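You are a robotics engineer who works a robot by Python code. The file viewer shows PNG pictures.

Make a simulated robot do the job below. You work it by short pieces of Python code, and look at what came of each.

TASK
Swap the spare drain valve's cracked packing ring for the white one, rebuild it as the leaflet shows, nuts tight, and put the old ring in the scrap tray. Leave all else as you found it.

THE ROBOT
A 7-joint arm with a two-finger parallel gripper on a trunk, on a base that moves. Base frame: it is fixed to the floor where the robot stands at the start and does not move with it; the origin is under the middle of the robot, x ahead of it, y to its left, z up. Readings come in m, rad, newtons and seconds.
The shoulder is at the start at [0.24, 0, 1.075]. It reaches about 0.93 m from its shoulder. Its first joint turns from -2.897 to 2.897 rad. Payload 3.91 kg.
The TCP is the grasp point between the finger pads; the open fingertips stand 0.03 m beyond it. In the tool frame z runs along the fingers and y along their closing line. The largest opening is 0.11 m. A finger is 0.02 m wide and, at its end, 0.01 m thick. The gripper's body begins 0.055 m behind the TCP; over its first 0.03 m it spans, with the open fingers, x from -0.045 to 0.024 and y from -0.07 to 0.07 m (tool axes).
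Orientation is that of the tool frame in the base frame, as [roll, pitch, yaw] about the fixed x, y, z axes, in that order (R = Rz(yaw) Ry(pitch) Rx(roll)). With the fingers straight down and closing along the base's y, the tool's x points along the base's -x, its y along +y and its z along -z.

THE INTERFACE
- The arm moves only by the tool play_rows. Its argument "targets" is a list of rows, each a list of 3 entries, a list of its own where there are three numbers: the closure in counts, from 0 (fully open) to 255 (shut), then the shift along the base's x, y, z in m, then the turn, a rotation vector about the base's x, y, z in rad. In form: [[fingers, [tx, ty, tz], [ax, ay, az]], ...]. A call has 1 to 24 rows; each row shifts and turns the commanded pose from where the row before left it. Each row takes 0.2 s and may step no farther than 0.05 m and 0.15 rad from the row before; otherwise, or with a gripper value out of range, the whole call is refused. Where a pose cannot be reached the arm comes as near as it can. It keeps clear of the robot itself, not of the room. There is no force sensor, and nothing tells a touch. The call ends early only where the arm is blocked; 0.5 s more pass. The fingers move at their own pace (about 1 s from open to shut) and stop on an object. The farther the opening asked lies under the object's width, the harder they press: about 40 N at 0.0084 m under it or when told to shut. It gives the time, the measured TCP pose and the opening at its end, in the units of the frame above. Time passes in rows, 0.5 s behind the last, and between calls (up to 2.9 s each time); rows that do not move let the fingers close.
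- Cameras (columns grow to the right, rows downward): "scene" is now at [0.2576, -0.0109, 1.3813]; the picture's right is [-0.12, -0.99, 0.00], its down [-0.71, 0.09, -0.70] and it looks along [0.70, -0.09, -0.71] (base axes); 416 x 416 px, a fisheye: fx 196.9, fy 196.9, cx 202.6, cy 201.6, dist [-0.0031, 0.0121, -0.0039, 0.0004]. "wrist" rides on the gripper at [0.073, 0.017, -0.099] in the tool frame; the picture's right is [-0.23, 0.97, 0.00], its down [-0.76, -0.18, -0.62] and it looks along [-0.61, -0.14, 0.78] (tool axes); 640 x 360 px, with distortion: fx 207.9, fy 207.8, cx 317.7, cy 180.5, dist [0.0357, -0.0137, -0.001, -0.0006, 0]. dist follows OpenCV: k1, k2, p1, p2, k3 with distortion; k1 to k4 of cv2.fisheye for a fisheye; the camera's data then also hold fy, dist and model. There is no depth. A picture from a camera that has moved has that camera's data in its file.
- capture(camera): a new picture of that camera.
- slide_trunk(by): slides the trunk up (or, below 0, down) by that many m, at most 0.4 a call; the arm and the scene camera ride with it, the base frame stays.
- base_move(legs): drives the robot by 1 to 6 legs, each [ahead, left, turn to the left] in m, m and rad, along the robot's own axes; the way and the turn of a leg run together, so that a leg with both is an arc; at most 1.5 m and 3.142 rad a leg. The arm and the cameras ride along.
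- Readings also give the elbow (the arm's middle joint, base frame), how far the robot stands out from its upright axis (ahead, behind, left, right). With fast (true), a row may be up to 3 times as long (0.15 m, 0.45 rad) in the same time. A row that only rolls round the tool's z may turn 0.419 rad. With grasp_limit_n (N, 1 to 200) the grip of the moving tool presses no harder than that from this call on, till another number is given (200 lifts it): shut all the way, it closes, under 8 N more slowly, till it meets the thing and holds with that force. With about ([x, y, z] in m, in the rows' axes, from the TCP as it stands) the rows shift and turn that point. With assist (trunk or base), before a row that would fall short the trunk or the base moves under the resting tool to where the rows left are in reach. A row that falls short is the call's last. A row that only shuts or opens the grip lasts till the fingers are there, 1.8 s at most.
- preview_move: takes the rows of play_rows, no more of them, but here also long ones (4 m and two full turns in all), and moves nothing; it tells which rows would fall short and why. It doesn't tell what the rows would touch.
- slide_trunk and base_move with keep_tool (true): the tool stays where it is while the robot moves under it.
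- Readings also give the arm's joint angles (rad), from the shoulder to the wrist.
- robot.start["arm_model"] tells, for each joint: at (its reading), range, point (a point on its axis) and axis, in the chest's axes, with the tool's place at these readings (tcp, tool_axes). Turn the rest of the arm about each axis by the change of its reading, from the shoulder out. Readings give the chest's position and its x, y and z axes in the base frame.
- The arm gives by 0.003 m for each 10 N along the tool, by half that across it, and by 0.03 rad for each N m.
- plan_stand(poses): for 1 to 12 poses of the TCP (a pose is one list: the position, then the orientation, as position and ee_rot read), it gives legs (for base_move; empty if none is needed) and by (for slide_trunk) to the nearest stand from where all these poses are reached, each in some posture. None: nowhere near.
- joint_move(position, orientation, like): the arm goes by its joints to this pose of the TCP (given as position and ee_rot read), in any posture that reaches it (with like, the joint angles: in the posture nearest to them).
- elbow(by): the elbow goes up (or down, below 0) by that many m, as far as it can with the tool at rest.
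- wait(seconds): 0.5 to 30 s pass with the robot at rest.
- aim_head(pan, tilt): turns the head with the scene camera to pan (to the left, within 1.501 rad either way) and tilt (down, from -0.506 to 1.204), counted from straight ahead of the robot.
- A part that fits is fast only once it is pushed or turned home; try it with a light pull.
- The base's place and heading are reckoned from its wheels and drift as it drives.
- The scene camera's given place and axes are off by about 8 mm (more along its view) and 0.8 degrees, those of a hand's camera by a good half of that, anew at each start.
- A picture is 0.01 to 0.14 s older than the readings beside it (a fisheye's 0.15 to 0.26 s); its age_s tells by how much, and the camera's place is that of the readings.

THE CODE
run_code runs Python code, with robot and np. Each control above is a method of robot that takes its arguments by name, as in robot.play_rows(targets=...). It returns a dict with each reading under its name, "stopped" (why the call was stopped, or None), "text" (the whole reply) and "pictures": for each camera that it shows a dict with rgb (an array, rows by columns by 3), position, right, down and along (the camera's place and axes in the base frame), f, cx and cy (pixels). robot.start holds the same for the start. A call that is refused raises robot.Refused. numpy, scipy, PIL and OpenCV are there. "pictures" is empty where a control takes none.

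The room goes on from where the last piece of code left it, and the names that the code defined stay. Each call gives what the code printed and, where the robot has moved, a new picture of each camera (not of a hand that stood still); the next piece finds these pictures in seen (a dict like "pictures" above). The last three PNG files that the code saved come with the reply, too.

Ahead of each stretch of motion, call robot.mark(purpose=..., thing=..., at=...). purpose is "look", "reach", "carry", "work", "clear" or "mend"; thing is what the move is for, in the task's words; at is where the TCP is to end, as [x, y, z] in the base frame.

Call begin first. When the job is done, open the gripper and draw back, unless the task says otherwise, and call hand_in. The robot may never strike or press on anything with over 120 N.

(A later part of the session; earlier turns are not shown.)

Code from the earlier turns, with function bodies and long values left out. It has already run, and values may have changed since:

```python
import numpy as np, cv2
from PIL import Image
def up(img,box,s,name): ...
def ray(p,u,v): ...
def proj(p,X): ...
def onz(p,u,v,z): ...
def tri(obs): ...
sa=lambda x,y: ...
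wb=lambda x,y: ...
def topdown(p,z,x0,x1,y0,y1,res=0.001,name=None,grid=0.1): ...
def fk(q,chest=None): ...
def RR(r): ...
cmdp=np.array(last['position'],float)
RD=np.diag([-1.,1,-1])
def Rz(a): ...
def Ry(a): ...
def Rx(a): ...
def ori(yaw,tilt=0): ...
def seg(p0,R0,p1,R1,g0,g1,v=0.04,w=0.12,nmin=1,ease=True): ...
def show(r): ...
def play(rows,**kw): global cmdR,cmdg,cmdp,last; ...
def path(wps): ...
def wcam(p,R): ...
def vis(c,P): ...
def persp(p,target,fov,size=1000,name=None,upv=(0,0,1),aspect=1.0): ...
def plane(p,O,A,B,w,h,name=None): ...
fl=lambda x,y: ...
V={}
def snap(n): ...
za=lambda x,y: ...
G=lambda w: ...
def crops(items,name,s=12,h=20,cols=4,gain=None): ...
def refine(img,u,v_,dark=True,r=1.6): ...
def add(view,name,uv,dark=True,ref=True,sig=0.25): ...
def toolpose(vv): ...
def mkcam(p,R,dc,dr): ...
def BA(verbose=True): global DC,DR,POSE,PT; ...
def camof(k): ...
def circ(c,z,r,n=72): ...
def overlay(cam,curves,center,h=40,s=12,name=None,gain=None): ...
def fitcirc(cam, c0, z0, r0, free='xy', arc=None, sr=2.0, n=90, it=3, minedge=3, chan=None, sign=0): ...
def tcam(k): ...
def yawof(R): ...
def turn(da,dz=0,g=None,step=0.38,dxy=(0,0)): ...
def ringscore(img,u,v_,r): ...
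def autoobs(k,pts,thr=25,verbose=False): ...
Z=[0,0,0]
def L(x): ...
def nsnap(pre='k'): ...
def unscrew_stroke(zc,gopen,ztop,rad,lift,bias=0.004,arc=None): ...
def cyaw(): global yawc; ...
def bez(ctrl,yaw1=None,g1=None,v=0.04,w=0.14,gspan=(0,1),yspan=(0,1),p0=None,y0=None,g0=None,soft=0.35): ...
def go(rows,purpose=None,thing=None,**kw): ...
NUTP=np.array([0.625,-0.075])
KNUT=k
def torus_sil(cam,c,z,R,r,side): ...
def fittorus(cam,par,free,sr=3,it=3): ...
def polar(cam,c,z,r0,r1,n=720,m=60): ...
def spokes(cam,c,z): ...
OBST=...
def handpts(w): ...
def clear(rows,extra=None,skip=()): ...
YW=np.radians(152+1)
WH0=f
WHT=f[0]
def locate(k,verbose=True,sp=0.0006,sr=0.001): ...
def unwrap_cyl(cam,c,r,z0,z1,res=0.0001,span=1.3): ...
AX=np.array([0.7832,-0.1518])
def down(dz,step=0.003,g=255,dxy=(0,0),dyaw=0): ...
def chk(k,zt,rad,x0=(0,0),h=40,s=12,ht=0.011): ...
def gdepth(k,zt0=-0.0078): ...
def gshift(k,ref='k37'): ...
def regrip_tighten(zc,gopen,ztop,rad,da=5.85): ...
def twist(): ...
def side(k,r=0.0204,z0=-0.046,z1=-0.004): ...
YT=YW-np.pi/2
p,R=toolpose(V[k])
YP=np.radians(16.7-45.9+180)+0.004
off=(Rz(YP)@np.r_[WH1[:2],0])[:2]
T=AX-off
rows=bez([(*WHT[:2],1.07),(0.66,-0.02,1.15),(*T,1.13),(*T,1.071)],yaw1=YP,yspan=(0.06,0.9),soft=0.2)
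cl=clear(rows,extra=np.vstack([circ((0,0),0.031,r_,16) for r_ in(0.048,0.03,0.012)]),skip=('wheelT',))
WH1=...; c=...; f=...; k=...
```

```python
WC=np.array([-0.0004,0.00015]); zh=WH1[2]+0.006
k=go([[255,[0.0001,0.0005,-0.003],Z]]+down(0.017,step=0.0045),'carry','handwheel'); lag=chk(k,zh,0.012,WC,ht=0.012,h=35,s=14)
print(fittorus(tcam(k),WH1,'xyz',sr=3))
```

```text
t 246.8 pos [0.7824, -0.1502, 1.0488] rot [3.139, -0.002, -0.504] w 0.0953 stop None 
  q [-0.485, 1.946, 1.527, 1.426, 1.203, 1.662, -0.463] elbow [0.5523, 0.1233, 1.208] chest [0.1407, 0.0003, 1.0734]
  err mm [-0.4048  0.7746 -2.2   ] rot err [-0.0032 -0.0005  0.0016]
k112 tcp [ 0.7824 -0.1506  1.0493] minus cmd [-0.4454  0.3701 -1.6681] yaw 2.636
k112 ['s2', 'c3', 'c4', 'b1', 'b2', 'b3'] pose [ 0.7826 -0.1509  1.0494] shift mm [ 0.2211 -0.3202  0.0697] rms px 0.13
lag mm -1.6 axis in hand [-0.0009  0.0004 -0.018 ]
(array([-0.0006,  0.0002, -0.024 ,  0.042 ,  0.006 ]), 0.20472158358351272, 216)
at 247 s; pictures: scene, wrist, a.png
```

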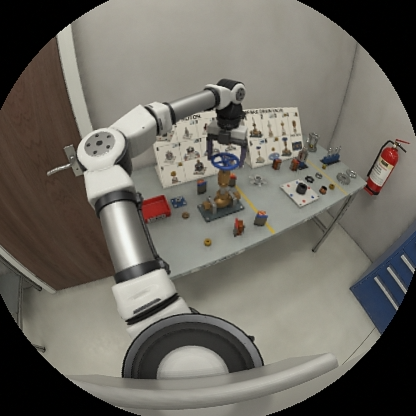

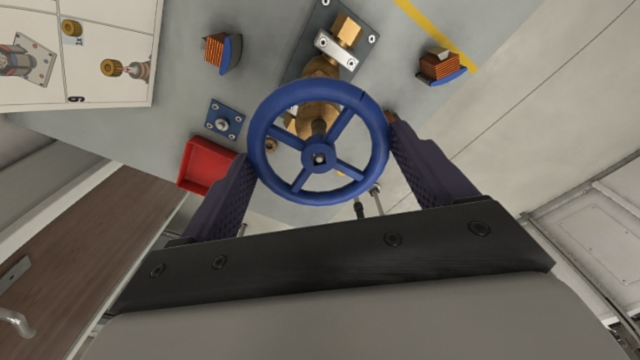

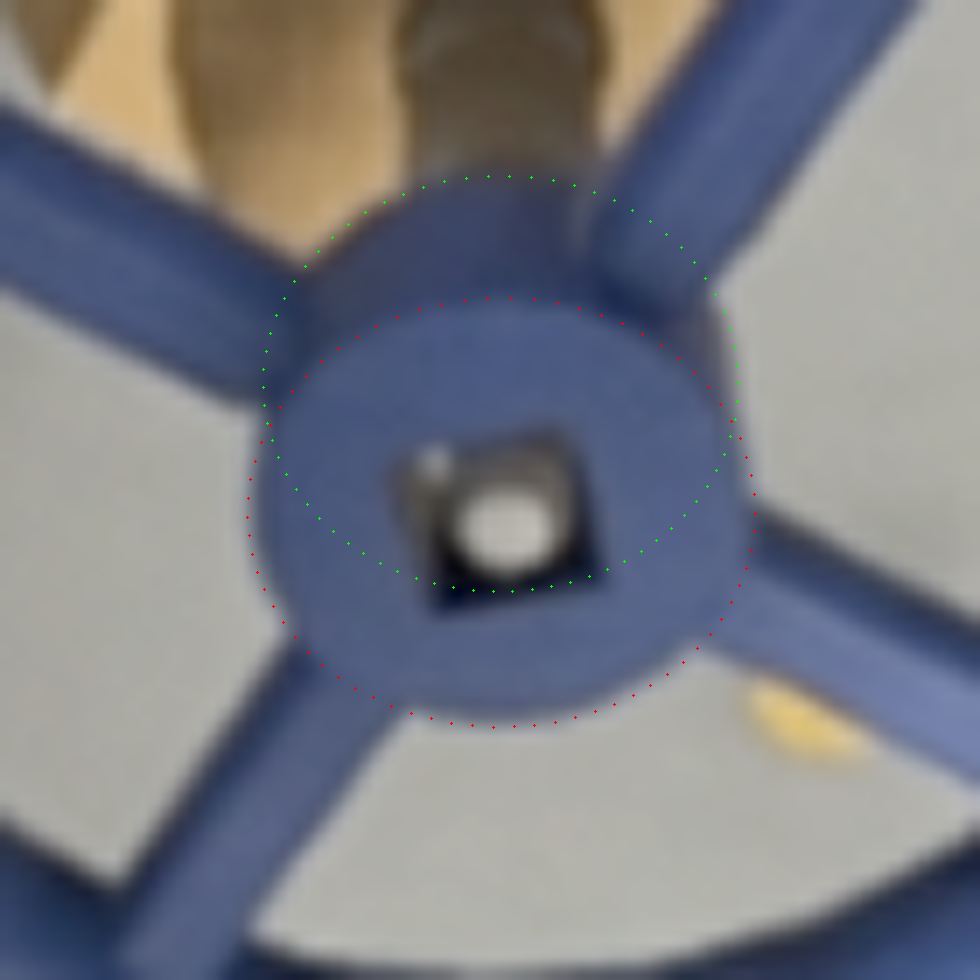

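```python
k=go([[255,[0.0002,-0.0005,-0.002],Z]]+down(0.006,step=0.003)); lag=chk(k,zh,0.012,WC,ht=0.012,h=35,s=14)
print(fittorus(tcam(k),WH1,'xyz',sr=3))
if lag<0.001:
    k=go(down(cmdp[2]-1.0325,step=0.004)); lag=chk(k,zh,0.012,WC,ht=0.012,h=35,s=14)
    print(fittorus(tcam(k),WH1,'xyz',sr=3)); print(fittorus(camof(k),[*AX,1.011,0.042,0.006],'z',sr=3))
```

```text
t 247.7 pos [0.7832, -0.1509, 1.0427] rot [3.139, 0.0, -0.504] w 0.0953 stop None 
  q [-0.487, 1.937, 1.534, 1.435, 1.21, 1.653, -0.466] elbow [0.554, 0.1257, 1.2075] chest [0.1407, 0.0003, 1.0734]
  err mm [ 0.1952  0.5746 -0.3   ] rot err [-0.0023  0.0013  0.0016]
k113 tcp [ 0.7834 -0.1506  1.0422] minus cmd [ 0.3662  0.8615 -0.7731] yaw 2.636
k113 ['s2', 'c3', 'c4', 'b1', 'b3'] pose [ 0.7831 -0.151   1.0426] shift mm [-0.2818 -0.3714  0.4091] rms px 0.13
lag mm -0.4 axis in hand [-0.0005  0.0006 -0.018 ]
(array([-0.0006,  0.0001, -0.024 ,  0.042 ,  0.006 ]), 0.2041476991305498, 218)
t 248.5 pos [0.7815, -0.1501, 1.0356] rot [3.139, -0.004, -0.502] w 0.0953 stop None 
  q [-0.489, 1.929, 1.541, 1.445, 1.22, 1.639, -0.471] elbow [0.5536, 0.1274, 1.2042] chest [0.1401, 0.0004, 1.0737]
  err mm [-1.5048  1.3746  3.1   ] rot err [-0.0042 -0.0023  0.0036]
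k114 tcp [ 0.782  -0.1504  1.0353] minus cmd [-0.9766  1.1195  2.8444] yaw 2.636
k114 ['s2', 'c2', 'c3', 'c4', 'b1', 'b2', 'b3'] pose [ 0.7829 -0.1511  1.0356] shift mm [ 0.8676 -0.7093  0.2435] rms px 0.13
lag mm 3.1 axis in hand [-0.0006  0.0005 -0.018 ]
(array([-0.0006,  0.0002, -0.0241,  0.042 ,  0.006 ]), 0.20064877029931283, 222)
(array([ 0.7832, -0.1518,  1.0115,  0.042 ,  0.006 ]), 0.29863169143172474, 219)
at 249 s; pictures: scene, wrist, a.png
```

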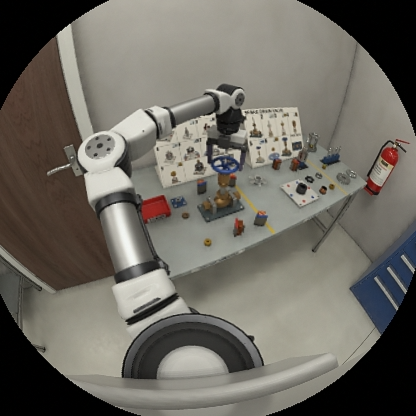

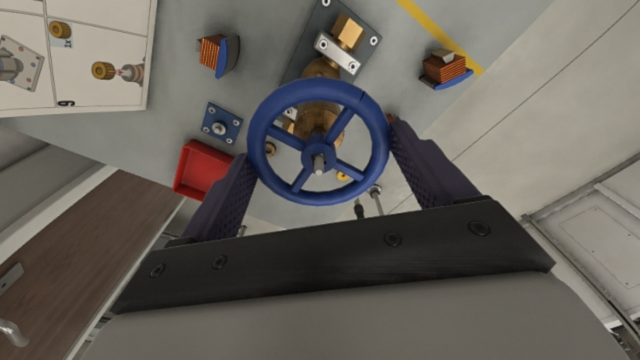

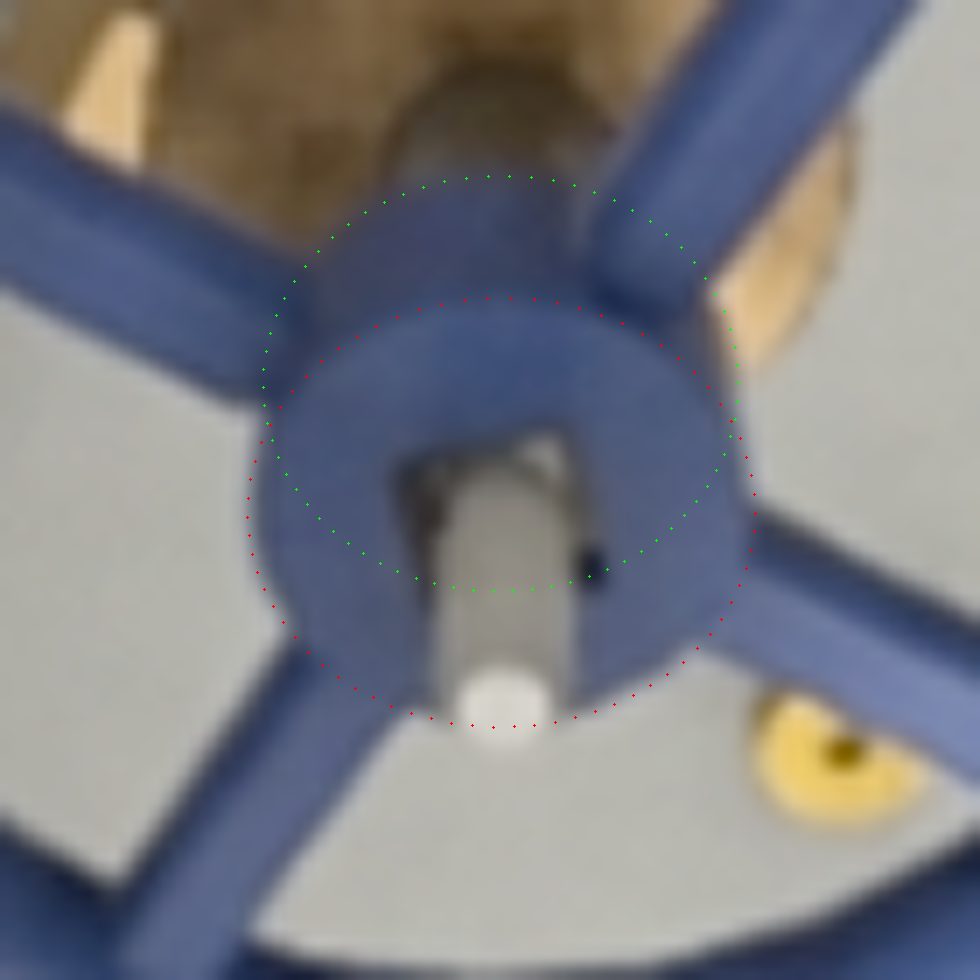

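```python
k=go([[255,[0,0,0.0028],Z],[0,Z,Z]],'clear','handwheel'); p,R=locate(k); KWS2=k
f=fittorus(camof(k),[*AX,1.011,0.042,0.006],'xyz',sr=3); print(f,spokes(camof(k),f[0][:2],f[0][2]))
ims=[]
for kk in ('k31','k114',k):
    c=tcam(kk); f=fittorus(c,WH1,'xyz',sr=4)[0]; print(kk,f)
    ims.append(overlay(c,[circ(f,f[2]+0.006,0.012),circ(f,f[2]+0.0215,0.002)],f[:3]+[0,0,0.008],h=22,s=13,gain=0.7))
Image.fromarray(np.hstack(ims)).save('a.png')
```

```text
t 249.5 pos [0.7833, -0.1507, 1.0323] rot [3.139, -0.004, -0.502] w 0.11 stop None 
  q [-0.492, 1.927, 1.543, 1.449, 1.22, 1.635, -0.471] elbow [0.5546, 0.1275, 1.2007] chest [0.1405, 0.0003, 1.0734]
  err mm [ 0.2952  0.7746 -3.    ] rot err [-0.0042 -0.0023  0.0036]
k115 tcp [ 0.7831 -0.15    1.0332] minus cmd [ 0.0583  1.5053 -2.1062] yaw 2.636
k115 ['s2', 'c2', 'c3', 'c4', 'b1', 'b2', 'b3'] pose [ 0.7831 -0.1504  1.0332] shift mm [ 0.0295 -0.4694  0.0392] rms px 0.11
(array([ 0.7834, -0.1518,  1.0114,  0.042 ,  0.006 ]), 0.20038711390692884, 224) [(np.float64(17.7), np.float64(17.7), np.float64(16.5)), (np.float64(106.9), np.float64(16.9), np.float64(11.9)), (np.float64(197.6), np.float64(17.6), np.float64(13.6)), (np.float64(286.7), np.float64(16.7), np.float64(14.3))]
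k31 [-0.0018  0.0002 -0.0242  0.042   0.006 ]
k114 [-0.0006  0.0002 -0.0241  0.042   0.006 ]
k115 [-0.0009  0.001  -0.0217  0.042   0.006 ]
at 250 s; pictures: scene, wrist, a.png
```

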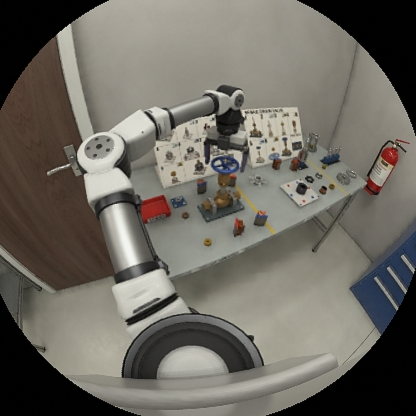

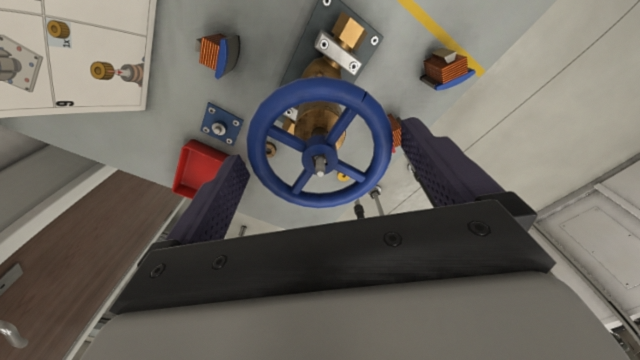

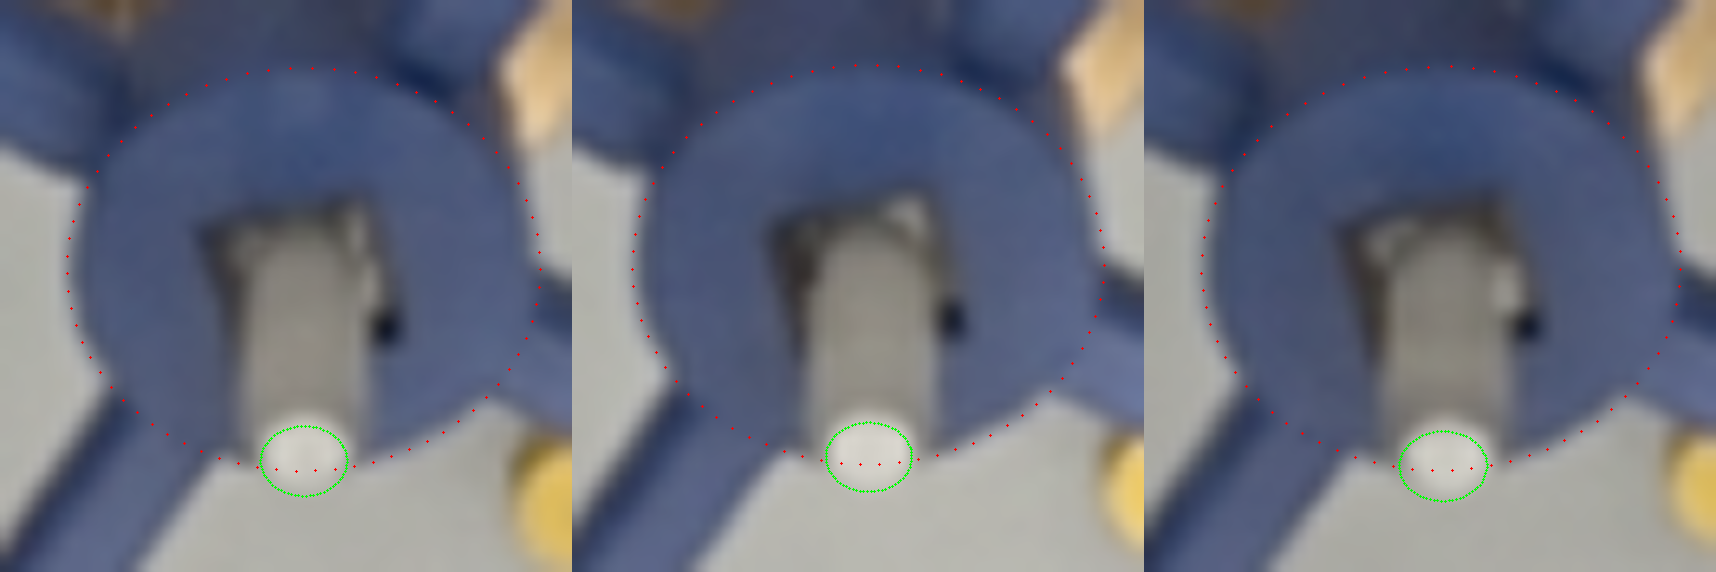

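```python
OBST['wheel']=(AX,0.048,1.004,1.0175)
NT=fitcirc(camof(KNUT),NUTP,0.8140,0.012,'xy',sr=3)[0][:2]; print(NT)
rows=bez([(*AX,1.11),(0.68,-0.10,1.12),(*NT,1.05),(*NT,0.95),(*NT,0.852)],yaw1=3.5,yspan=(0.25,0.9),g1=G(0.04),gspan=(0.35,0.85),soft=0.25)
cl=clear(rows)
if min(cl.values())>0.004:
    k=go(rows,'reach','wheel nut'); p,R=toolpose(V[k])
    f=fitcirc(tcam(k),(0,0),0.814-p[2],0.012,'xyr',sr=5); print(f); f=f[0]
    overlay(tcam(k),[circ(f,f[2],f[3]),circ(f,f[2]-0.014,f[3])],f[:3],h=40,s=12,gain=0.7,name='a.png');
```

```text
[ 0.6265 -0.0753]
12 rows; clearance {'stem': 0.0488, 'gland': 0.0448, 'body': 0.0502, 'pole1': 0.0507, 'pole2': 0.1454, 'nut': 0.0111, 'tray': 0.1513, 'stand': 0.152, 'tc0': 0.1326, 'tc1': 0.1454, 'tc2': 0.1604, 'tc3': 0.1782, 'tc4': 0.1954, 'tc5': 0.148, 'tc6': 0.1652, 'tc7': 0.1842, 'tc8': 0.2015, 'pipe': 0.0623, 'oldT': 0.1207, 'wheel': 0.0069}
t 252.4 pos [0.6242, -0.0775, 0.8519] rot [-3.138, 0.004, 0.362] w 0.0403 stop None 
  q [-0.867, 1.813, 1.756, 2.189, 1.471, 1.285, -1.646] elbow [0.4968, 0.245, 1.1543] chest [0.1406, 0.0003, 1.0737]
  err mm [-2.3353 -2.1863 -0.1   ] rot err [0.002  0.005  0.0036]
k116 tcp [ 0.6241 -0.0768  0.851 ] minus cmd [-2.4624 -1.5256 -0.9861] yaw 3.5
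(array([-0.0025, -0.0007, -0.037 ,  0.0118]), 0.10253922110810709, 90)
at 252 s; pictures: scene, wrist, a.png
```

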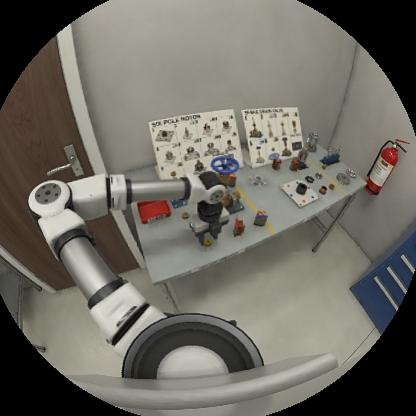

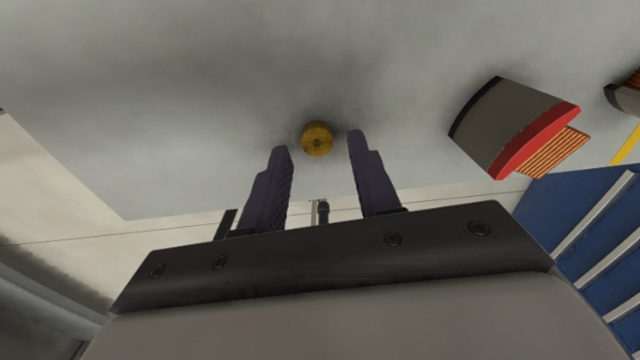

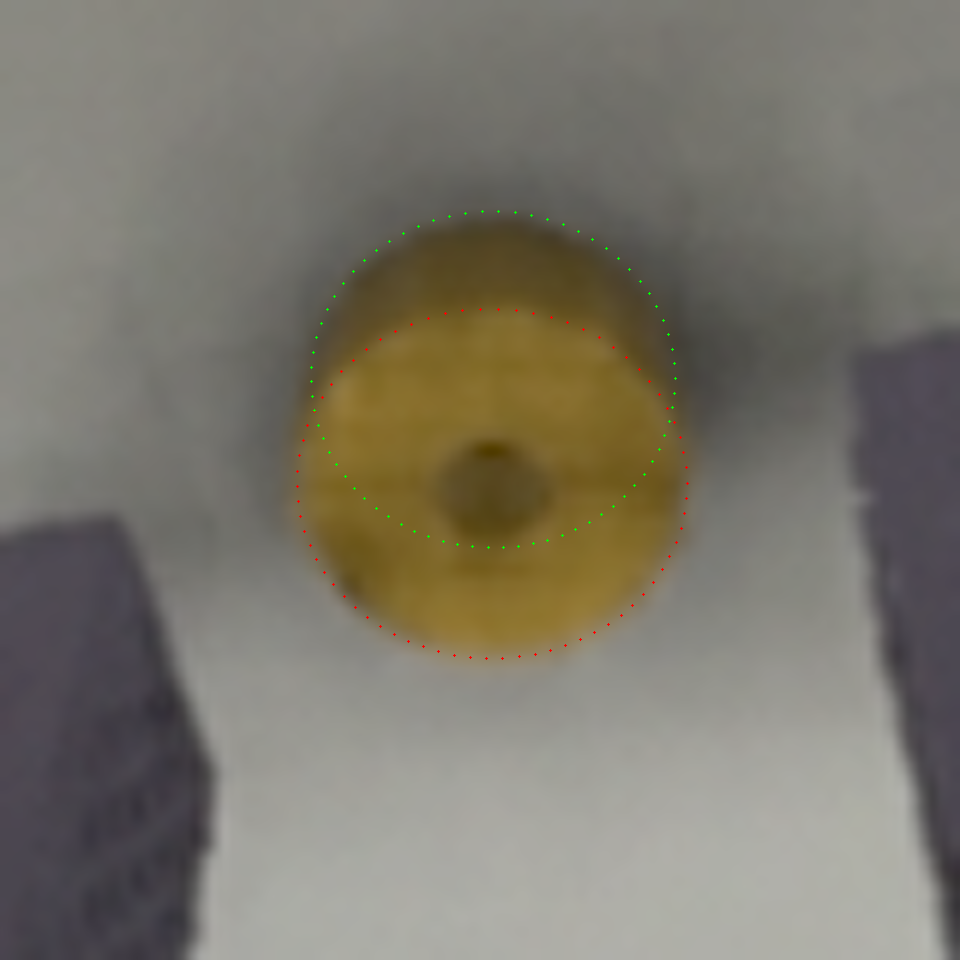

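```python
k=go(bez([cmdp*[1,1,0]+[0.0007,0.0004,0.8325]],v=0.01,g1=G(0.036)),'reach','wheel nut'); p,R=toolpose(V[k])
f=fitcirc(tcam(k),(0,0),0.8135-p[2],0.012,'xy',sr=4); print(f); f=f[0]
d=Rz(cyaw())@np.r_[f[:2],0]
pre=[[G(0.031),L(d*0.8),Z]] if abs(f[0])>0.0008 else []
k=go(pre+[[255,Z,Z]]); p,R=toolpose(V[k]); KN1=k; zt=0.8135-p[2]
f=fitcirc(tcam(k),(0,0),zt,0.012,'xy',sr=3); print(f,fitcirc(tcam(k),(0,0),zt,0.012,'xyz',sr=3)); NO=f[0]
print('old grip',fitcirc(tcam('k26'),(0,0),-0.0172,0.012,'xy',sr=3))
overlay(tcam(k),[circ(NO,NO[2],NO[3]),circ(NO,NO[2]-0.013,NO[3])],NO[:3],h=35,s=14,gain=0.7,name='a.png');
```

```text
t 253.7 pos [0.6261, -0.0744, 0.8308] rot [-3.138, 0.004, 0.36] w 0.0364 stop None 
  q [-0.855, 1.789, 1.803, 2.178, 1.517, 1.262, -1.649] elbow [0.4961, 0.2446, 1.1461] chest [0.1406, 0.0003, 1.0737]
  err mm [-1.1353  0.5137 -1.7   ] rot err [0.002  0.005  0.0016]
k117 tcp [ 0.6258 -0.0749  0.8308] minus cmd [-1.3869  0.0337 -1.6704] yaw 3.5
(array([ 0.0002, -0.0002, -0.0173,  0.012 ]), 0.20318235562718923, 89)
t 254.5 pos [0.6262, -0.0745, 0.8308] rot [-3.138, 0.004, 0.36] w 0.0238 stop None 
  q [-0.855, 1.787, 1.803, 2.178, 1.517, 1.262, -1.649] elbow [0.4987, 0.2462, 1.1439] chest [0.1406, 0.0003, 1.0737]
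  err mm [-1.0353  0.4137 -1.7   ] rot err [0.002  0.005  0.0016]
k118 tcp [ 0.6259 -0.075   0.8308] minus cmd [-1.331  -0.0797 -1.7235] yaw 3.5
(array([ 0.0001,  0.0001, -0.0173,  0.012 ]), 0.1963044161432809, 88) (array([ 0.0009,  0.0001, -0.0185,  0.012 ]), 0.10649352972518983, 86)
old grip (array([ 0.0004, -0.0003, -0.0172,  0.012 ]), 0.19746499381199112, 82)
at 255 s; pictures: scene, wrist, a.png
```

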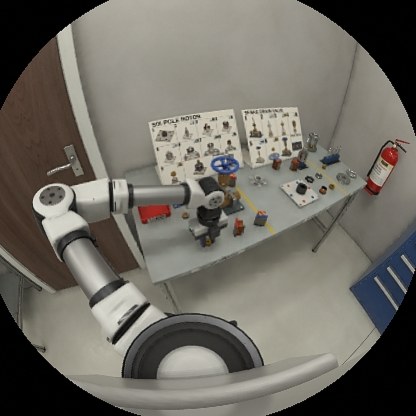

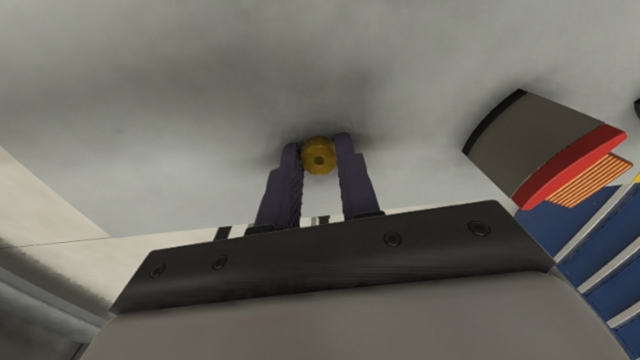

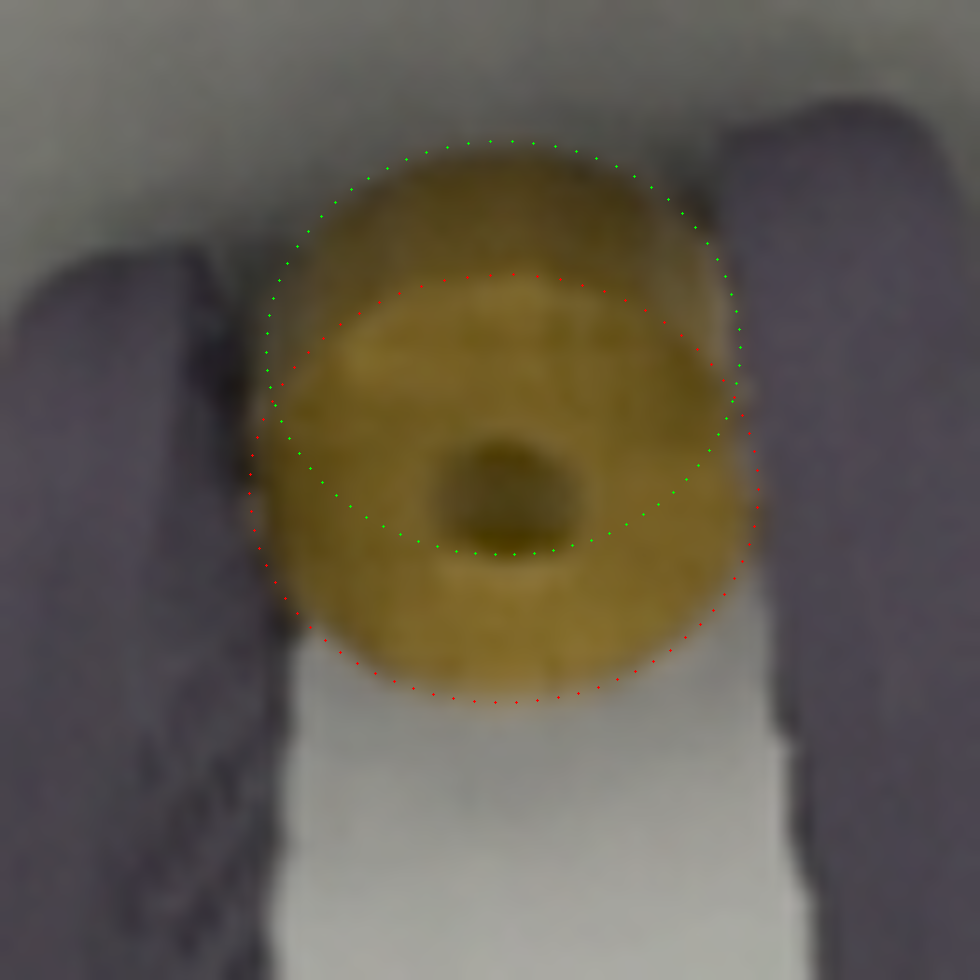

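```python
NO=np.array([0.0002,0.0001,zt,0.012]); off=(Rz(5.07)@np.r_[NO[:2],0])[:2]; T=AX-off; print(T)
rows=bez([(*NT,1.08),(0.66,-0.09,1.15),(*T,1.135),(*T,1.069)],yaw1=5.07,yspan=(0.05,0.9),soft=0.2)
cl=clear(rows,extra=circ((0,0),0.031,0.012,12),skip=('nut',))
if min(cl.values())>0.004:
    k=go(rows,'carry','wheel nut'); del OBST['nut']
    print(fitcirc(tcam(k),(0,0),zt,0.012,'xy',sr=3)); chk(k,zt,0.012,NO,ht=0.013,h=40,s=12)
    c=camof(k); print(fittorus(c,[*AX,1.0113,0.042,0.006],'xy',sr=3))
```

```text
[ 0.783  -0.1516]
15 rows; clearance {'stem': 0.007, 'gland': 0.057, 'body': 0.0401, 'pole1': 0.0379, 'pole2': 0.1383, 'tray': 0.1414, 'stand': 0.1417, 'tc0': 0.1213, 'tc1': 0.135, 'tc2': 0.1509, 'tc3': 0.1696, 'tc4': 0.1875, 'tc5': 0.1379, 'tc6': 0.1562, 'tc7': 0.1761, 'tc8': 0.1955, 'pipe': 0.0467, 'oldT': 0.1056, 'wheel': 0.0205}
t 258.0 pos [0.7829, -0.1547, 1.0675] rot [-3.139, 0.001, 1.93] w 0.0238 stop None 
  q [-0.473, 2.023, 1.578, 1.393, 1.122, 1.641, -2.864] elbow [0.5453, 0.1184, 1.2338] chest [0.1406, 0.0003, 1.0739]
  err mm [-0.1363 -3.0523 -1.5   ] rot err [-0.0018  0.0021  0.0016]
k119 tcp [ 0.7823 -0.1545  1.0676] minus cmd [-0.7594 -2.8932 -1.3719] yaw 5.07
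(array([ 0.0002,  0.0002, -0.0173,  0.012 ]), 0.31305574917162815, 86)
k119 ['s1', 's4', 'c1', 'c2'] pose [ 0.7831 -0.1543  1.0677] shift mm [0.7993 0.2495 0.0674] rms px 0.07
lag mm -1.3 axis in hand [-0.0023  0.001  -0.0173]
(array([ 0.7835, -0.1517,  1.0113,  0.042 ,  0.006 ]), 0.31153643373162454, 179)
at 258 s; pictures: scene, wrist, a.png
```

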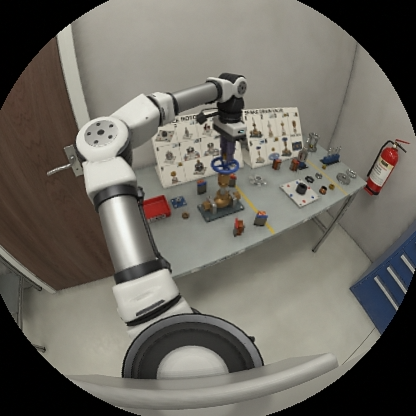

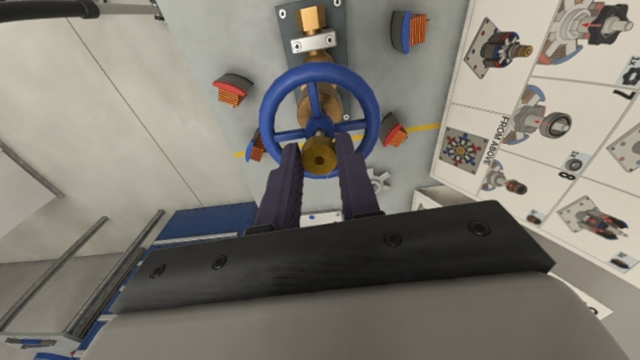

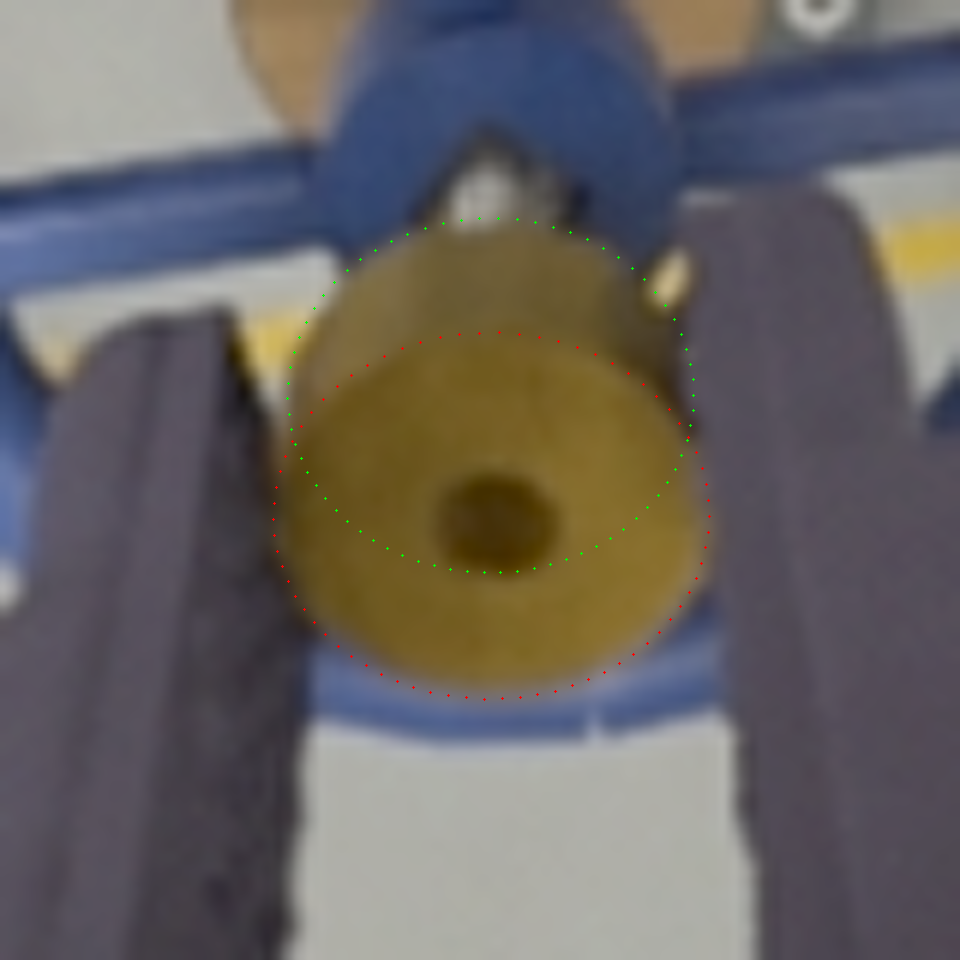

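```python
def axerr(k,ctr,zt):
    p,R=locate(k,verbose=False); ah=RD@R.T@(np.r_[AX,p[2]+zt]-p); d=Rz(cyaw())@np.r_[ah[:2]-np.array(ctr[:2]),0]
    print('  pose',p,'need world shift mm',d[:2]*1000,'lag',round((p[2]-cmdp[2])*1000,1)); return d[:2],p
k=go([[255,[0,0.0012,-0.001],Z],[255,[0,0.0008,-0.001],Z]],'carry','wheel nut'); d,p=axerr(k,NO,-0.03)
```

```text
t 258.7 pos [0.7837, -0.15, 1.0649] rot [-3.139, 0.001, 1.93] w 0.0238 stop None 
  q [-0.482, 2.019, 1.58, 1.4, 1.126, 1.635, -2.859] elbow [0.5412, 0.1177, 1.2346] chest [0.1407, 0.0003, 1.0739]
  err mm [ 0.6637 -0.3523 -2.1   ] rot err [-0.0018  0.0021  0.0016]
k120 tcp [ 0.7833 -0.1501  1.0648] minus cmd [ 0.2836 -0.4738 -2.1992] yaw 5.07
  pose [ 0.7837 -0.1506  1.0648] need world shift mm [-0.6522 -0.9731] lag -2.2
at 259 s; pictures: scene, wrist
```

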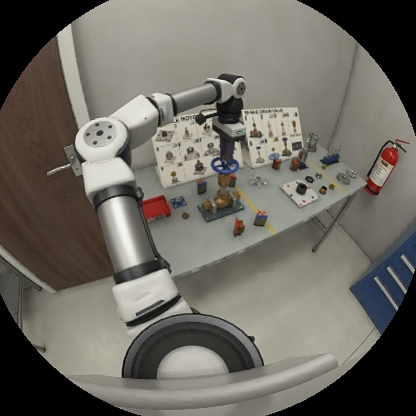

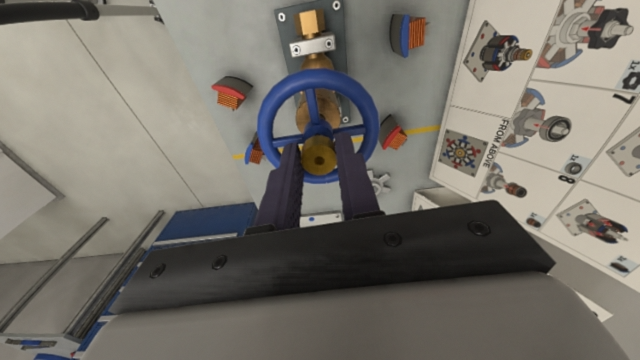

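```python
k=go([[255,[-0.0003,-0.0012,-0.001],Z]],'carry','wheel nut'); d,p=axerr(k,NO,-0.03)
if np.hypot(*d)<0.0009:
    k=go(down(0.006,step=0.002,dxy=d*0.5)); d,p=axerr(k,NO,-0.03)
chk(k,zt,0.012,NO,ht=0.013,h=40,s=12)
```

```text
t 259.3 pos [0.7823, -0.1522, 1.0639] rot [-3.139, 0.001, 1.93] w 0.0238 stop None 
  q [-0.478, 2.019, 1.58, 1.403, 1.124, 1.635, -2.866] elbow [0.5443, 0.119, 1.2312] chest [0.1406, 0.0002, 1.0739]
  err mm [-0.4363 -1.3523 -2.1   ] rot err [-0.0018  0.0021  0.0016]
k121 tcp [ 0.7824 -0.1526  1.0639] minus cmd [-0.3081 -1.7396 -2.0863] yaw 5.07
  pose [ 0.7823 -0.1528  1.0642] need world shift mm [0.775  1.1857] lag -1.8
k121 ['s1', 's3', 's4', 'c1', 'c2'] pose [ 0.7823 -0.1528  1.0642] shift mm [-0.1393 -0.1686  0.2747] rms px 0.1
lag mm -1.8 axis in hand [-0.0006  0.0012 -0.0173]
at 259 s; pictures: scene, wrist, a.png
```

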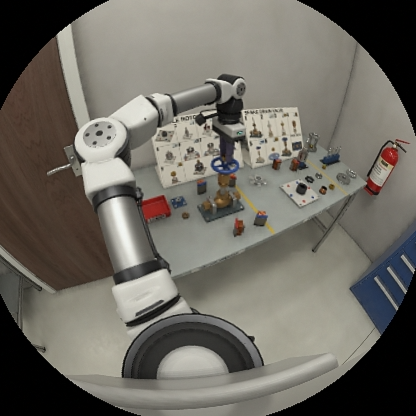

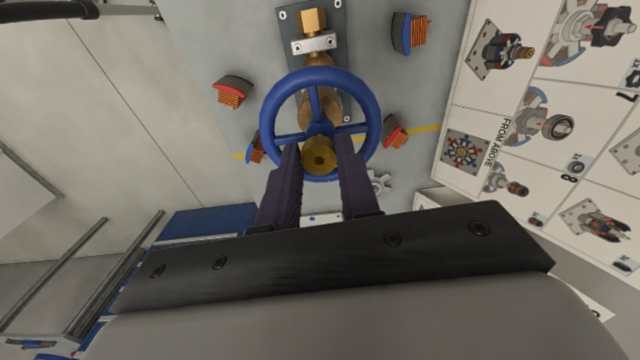

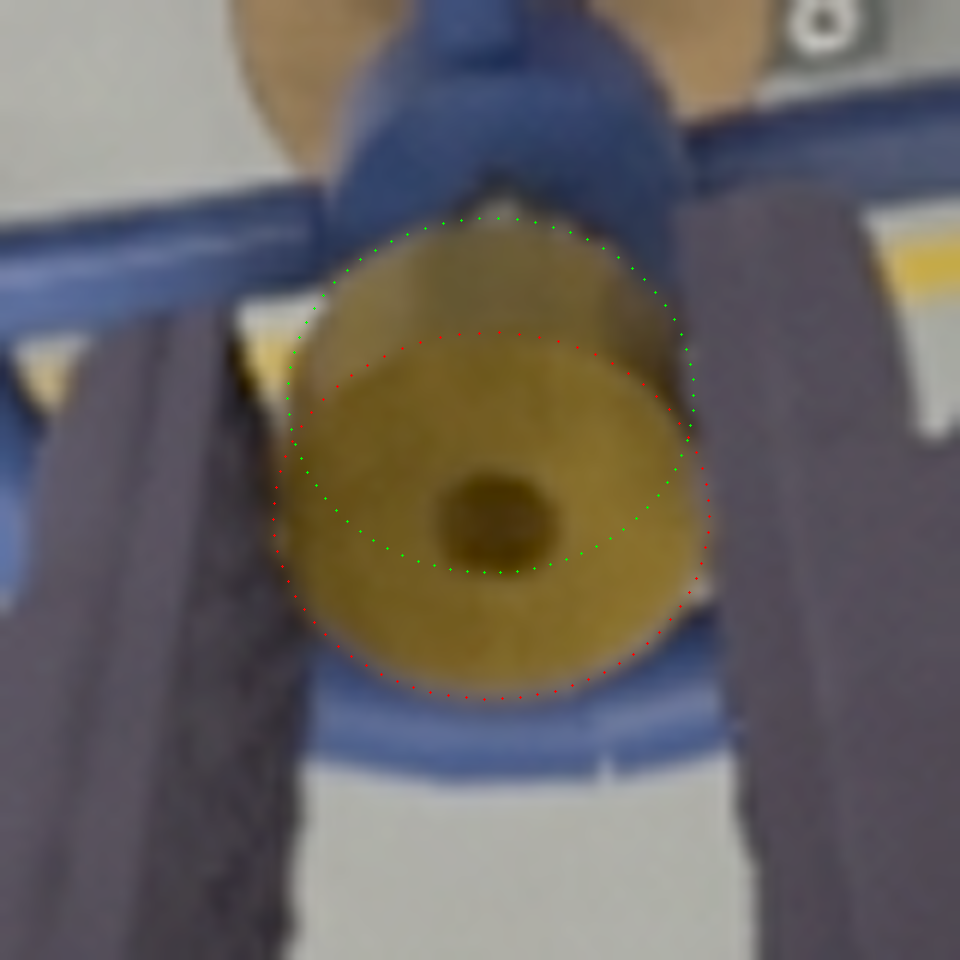

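```python
k=go([[255,[0.0001,0.0003,-0.0007],Z]],'carry','wheel nut'); d,p=axerr(k,NO,-0.03)
if np.hypot(*d)<0.0011:
    k=go(down(0.006,step=0.002)); d,p=axerr(k,NO,-0.03)
chk(k,zt,0.012,NO,ht=0.013,h=40,s=12)
```

```text
t 259.9 pos [0.7825, -0.1502, 1.0627] rot [-3.139, 0.001, 1.928] w 0.0238 stop None 
  q [-0.478, 2.018, 1.581, 1.4, 1.126, 1.634, -2.862] elbow [0.5431, 0.1179, 1.2305] chest [0.1406, 0.0003, 1.0739]
  err mm [-0.3363  0.3477 -2.6   ] rot err [-0.0018  0.0021 -0.0004]
k122 tcp [ 0.7826 -0.1507  1.0631] minus cmd [-0.2502 -0.1857 -2.1934] yaw 5.07
  pose [ 0.7834 -0.1519  1.0631] need world shift mm [-0.3625  0.3269] lag -2.2
t 260.8 pos [0.7821, -0.1498, 1.0568] rot [-3.139, 0.001, 1.93] w 0.0238 stop None 
  q [-0.487, 2.012, 1.585, 1.415, 1.131, 1.623, -2.868] elbow [0.5443, 0.1198, 1.2263] chest [0.1407, 0.0003, 1.0739]
  err mm [-0.7363  0.7477 -2.5   ] rot err [-0.0018  0.0021  0.0016]
k123 tcp [ 0.7821 -0.1507  1.0569] minus cmd [-0.7559 -0.1703 -2.3645] yaw 5.07
  pose [ 0.7824 -0.1503  1.0571] need world shift mm [ 0.6259 -1.2973] lag -2.2
k123 ['s1', 's3', 's4', 'c1', 'c2'] pose [ 0.7824 -0.1503  1.0571] shift mm [0.3374 0.4628 0.1569] rms px 0.07
lag mm -2.2 axis in hand [ 0.0017  0.0002 -0.0173]
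at 261 s; pictures: scene, wrist, a.png
```

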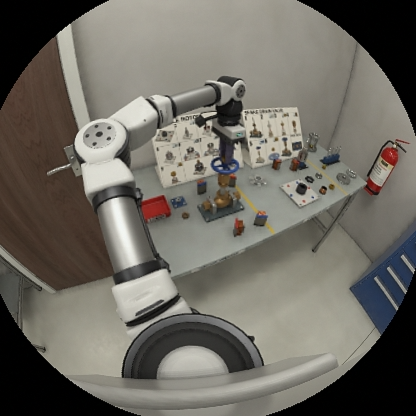

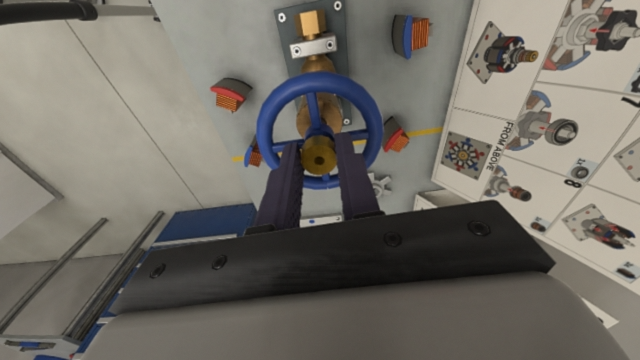

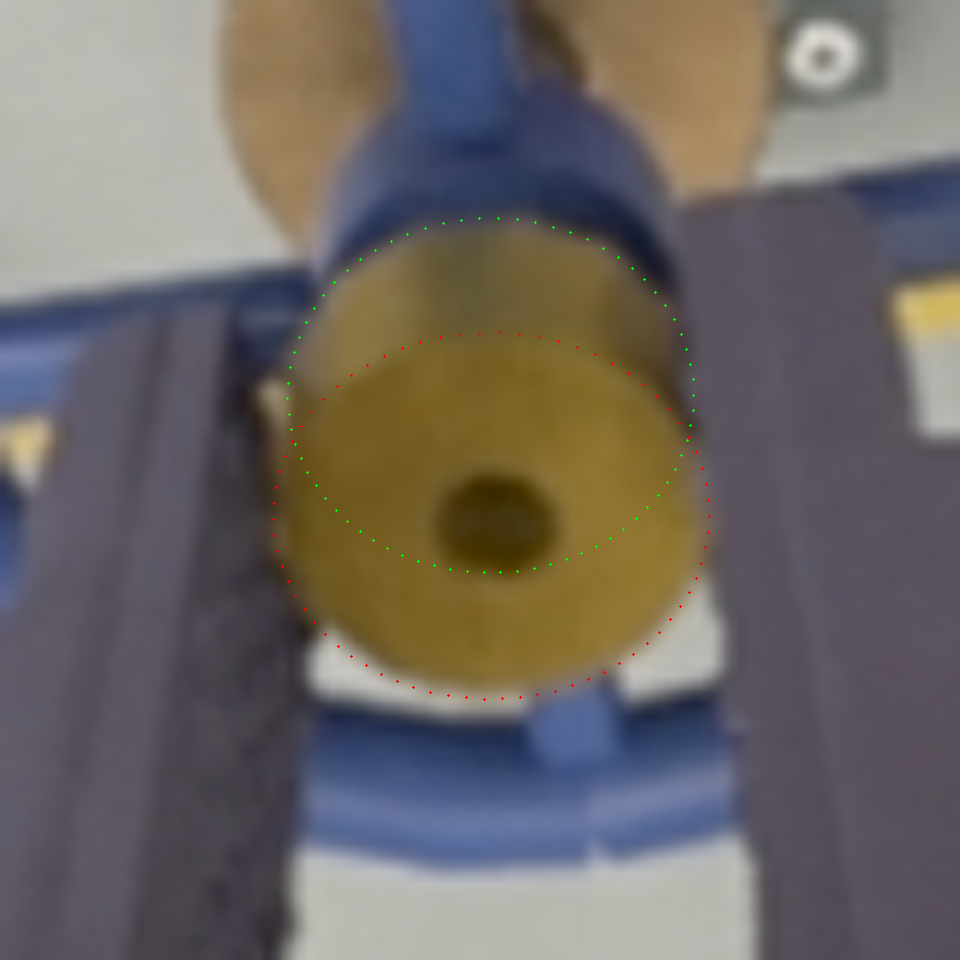

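```python
k=go([[255,[0.0002,-0.0007,-0.001],Z]]+down(0.007,step=0.0025),'carry','wheel nut'); d,p=axerr(k,NO,-0.03)
if p[2]<1.0545 and p[2]-cmdp[2]>-0.001:
    k=go(turn(-5.85,-0.001,g=255,step=0.38,dxy=AX-cmdp[:2]),'work','wheel nut'); d,p=axerr(k,NO,-0.03)
    print(fitcirc(tcam(k),(0,0),zt,0.012,'xy',sr=3))
chk(k,zt,0.012,NO,ht=0.013,h=40,s=12)
```

```text
t 261.9 pos [0.7833, -0.1506, 1.0525] rot [-3.141, 0.001, 1.93] w 0.0238 stop None 
  q [-0.483, 2.005, 1.592, 1.419, 1.136, 1.616, -2.869] elbow [0.5465, 0.1213, 1.2263] chest [0.139, 0.0003, 1.076]
  err mm [0.2637 0.6477 1.2   ] rot err [-0.0011  0.0002  0.0016]
k124 tcp [ 0.7831 -0.1504  1.0532] minus cmd [0.0986 0.8503 1.8505] yaw 5.07
  pose [ 0.7829 -0.1508  1.0531] need world shift mm [ 0.0902 -0.7466] lag 1.8
t 265.8 pos [0.7822, -0.1508, 1.0523] rot [-3.137, -0.004, 2.366] w 0.0238 stop None 
  q [-0.459, 1.792, 1.351, 1.417, 1.375, 1.819, 2.909] elbow [0.5693, 0.1279, 1.1631] chest [0.1389, 0.0004, 1.0764]
  err mm [-1.  1.  2.] rot err [-0.0005  0.0061  0.0044]
k125 tcp [ 0.7817 -0.1508  1.0527] minus cmd [-1.468   1.0132  2.3795] yaw -0.78
  pose [ 0.7828 -0.151   1.0524] need world shift mm [ 0.3008 -0.6597] lag 2.1
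(array([ 0.0003,  0.    , -0.0173,  0.012 ]), 0.1875701992924772, 84)
k125 ['s1', 's2', 's3', 'c1', 'c2'] pose [ 0.7828 -0.151   1.0524] shift mm [ 1.0951 -0.2519 -0.2755] rms px 0.18
lag mm 2.1 axis in hand [ 0.0008 -0.0002 -0.0173]
at 266 s; pictures: scene, wrist, a.png
```

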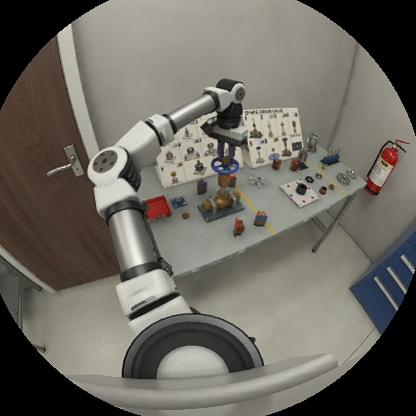

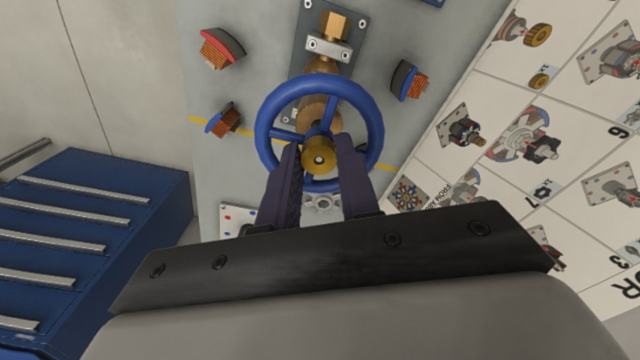

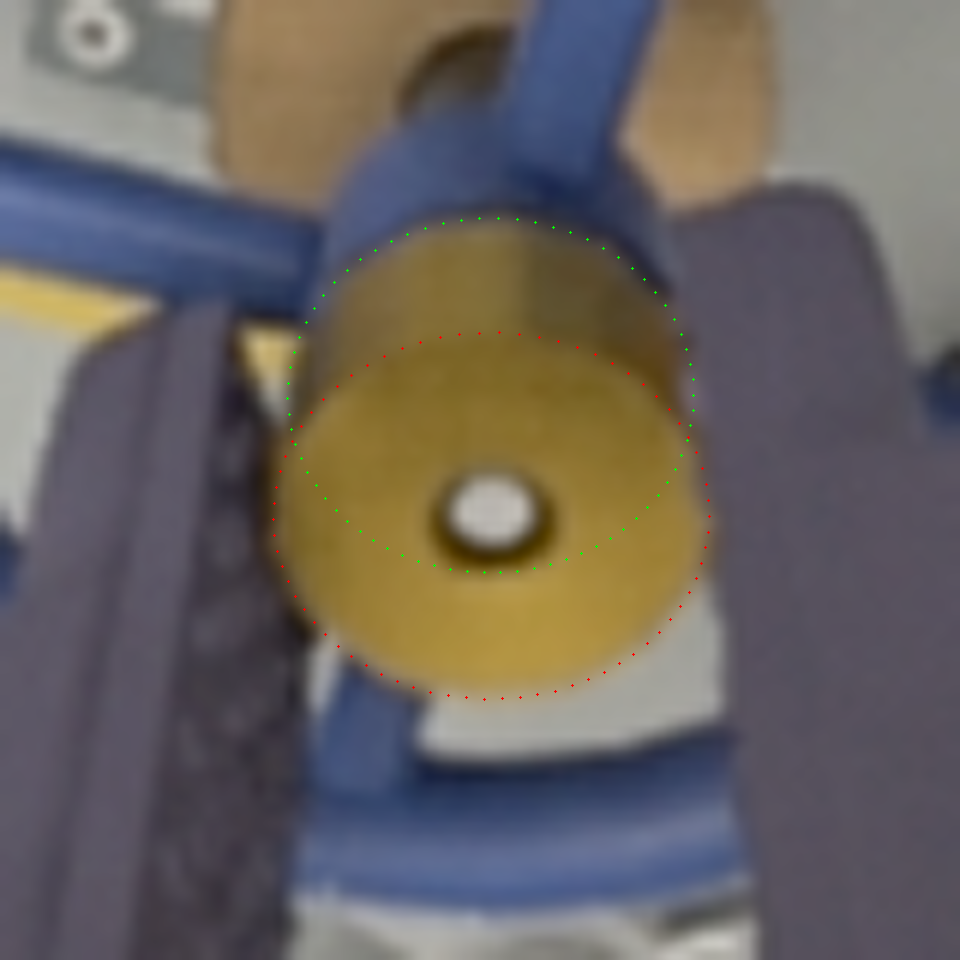

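```python
def ndepth(k):
    c=tcam(k); f=fitcirc(c,(0,0),-0.0172,0.012,'xy',sr=3.5)[0]; f=fitcirc(c,f,-0.0172,0.012,'xy',sr=2)[0]
    u,v_=proj(c,f[:3])[0]; im=c['rgb'].astype(float); s_=10
    x0,y0=int(u)-8,int(v_)-8; t=cv2.resize(im[y0:y0+17,x0:x0+17,2],None,fx=s_,fy=s_,interpolation=cv2.INTER_CUBIC)
    Y,X=np.mgrid[:170,:170]; near=np.hypot((X+.5)/s_-.5+x0-u,(Y+.5)/s_-.5+y0-v_)<6
    m=(t>0.8*t[near].max())&near
    su,sv=(X[m].mean()+.5)/s_-.5+x0,(Y[m].mean()+.5)/s_-.5+y0
    o,d_=ray(c,su,sv); tt=np.dot(f[:2]-o[:2],d_[:2])/np.dot(d_[:2],d_[:2]); zs=(o+tt*d_)[2]
    w=fittorus(c,[f[0],f[1],f[2]-0.021,0.042,0.006],'xyz',sr=4)[0]; w2=fittorus(c,[f[0],f[1],w[2],0.042,0.006],'z',sr=3)[0]
    return 'top-stud %.2f  top-wheel %.2f'%((f[2]-zs)*1000,(f[2]-w2[2])*1000)
for kk in ('a3','a4','a9','a12','k21','k23','k125'): print(kk,ndepth(kk))
```

```text
a3 top-stud -1.07  top-wheel 19.90
a4 top-stud -1.07  top-wheel 19.72
a9 top-stud -0.33  top-wheel 20.64
a12 top-stud 0.42  top-wheel 21.73
k21 top-stud 1.28  top-wheel 22.44
k23 top-stud 2.08  top-wheel 23.38
k125 top-stud 1.58  top-wheel 22.98
at 266 s; pictures: none, as the robot has not moved
```

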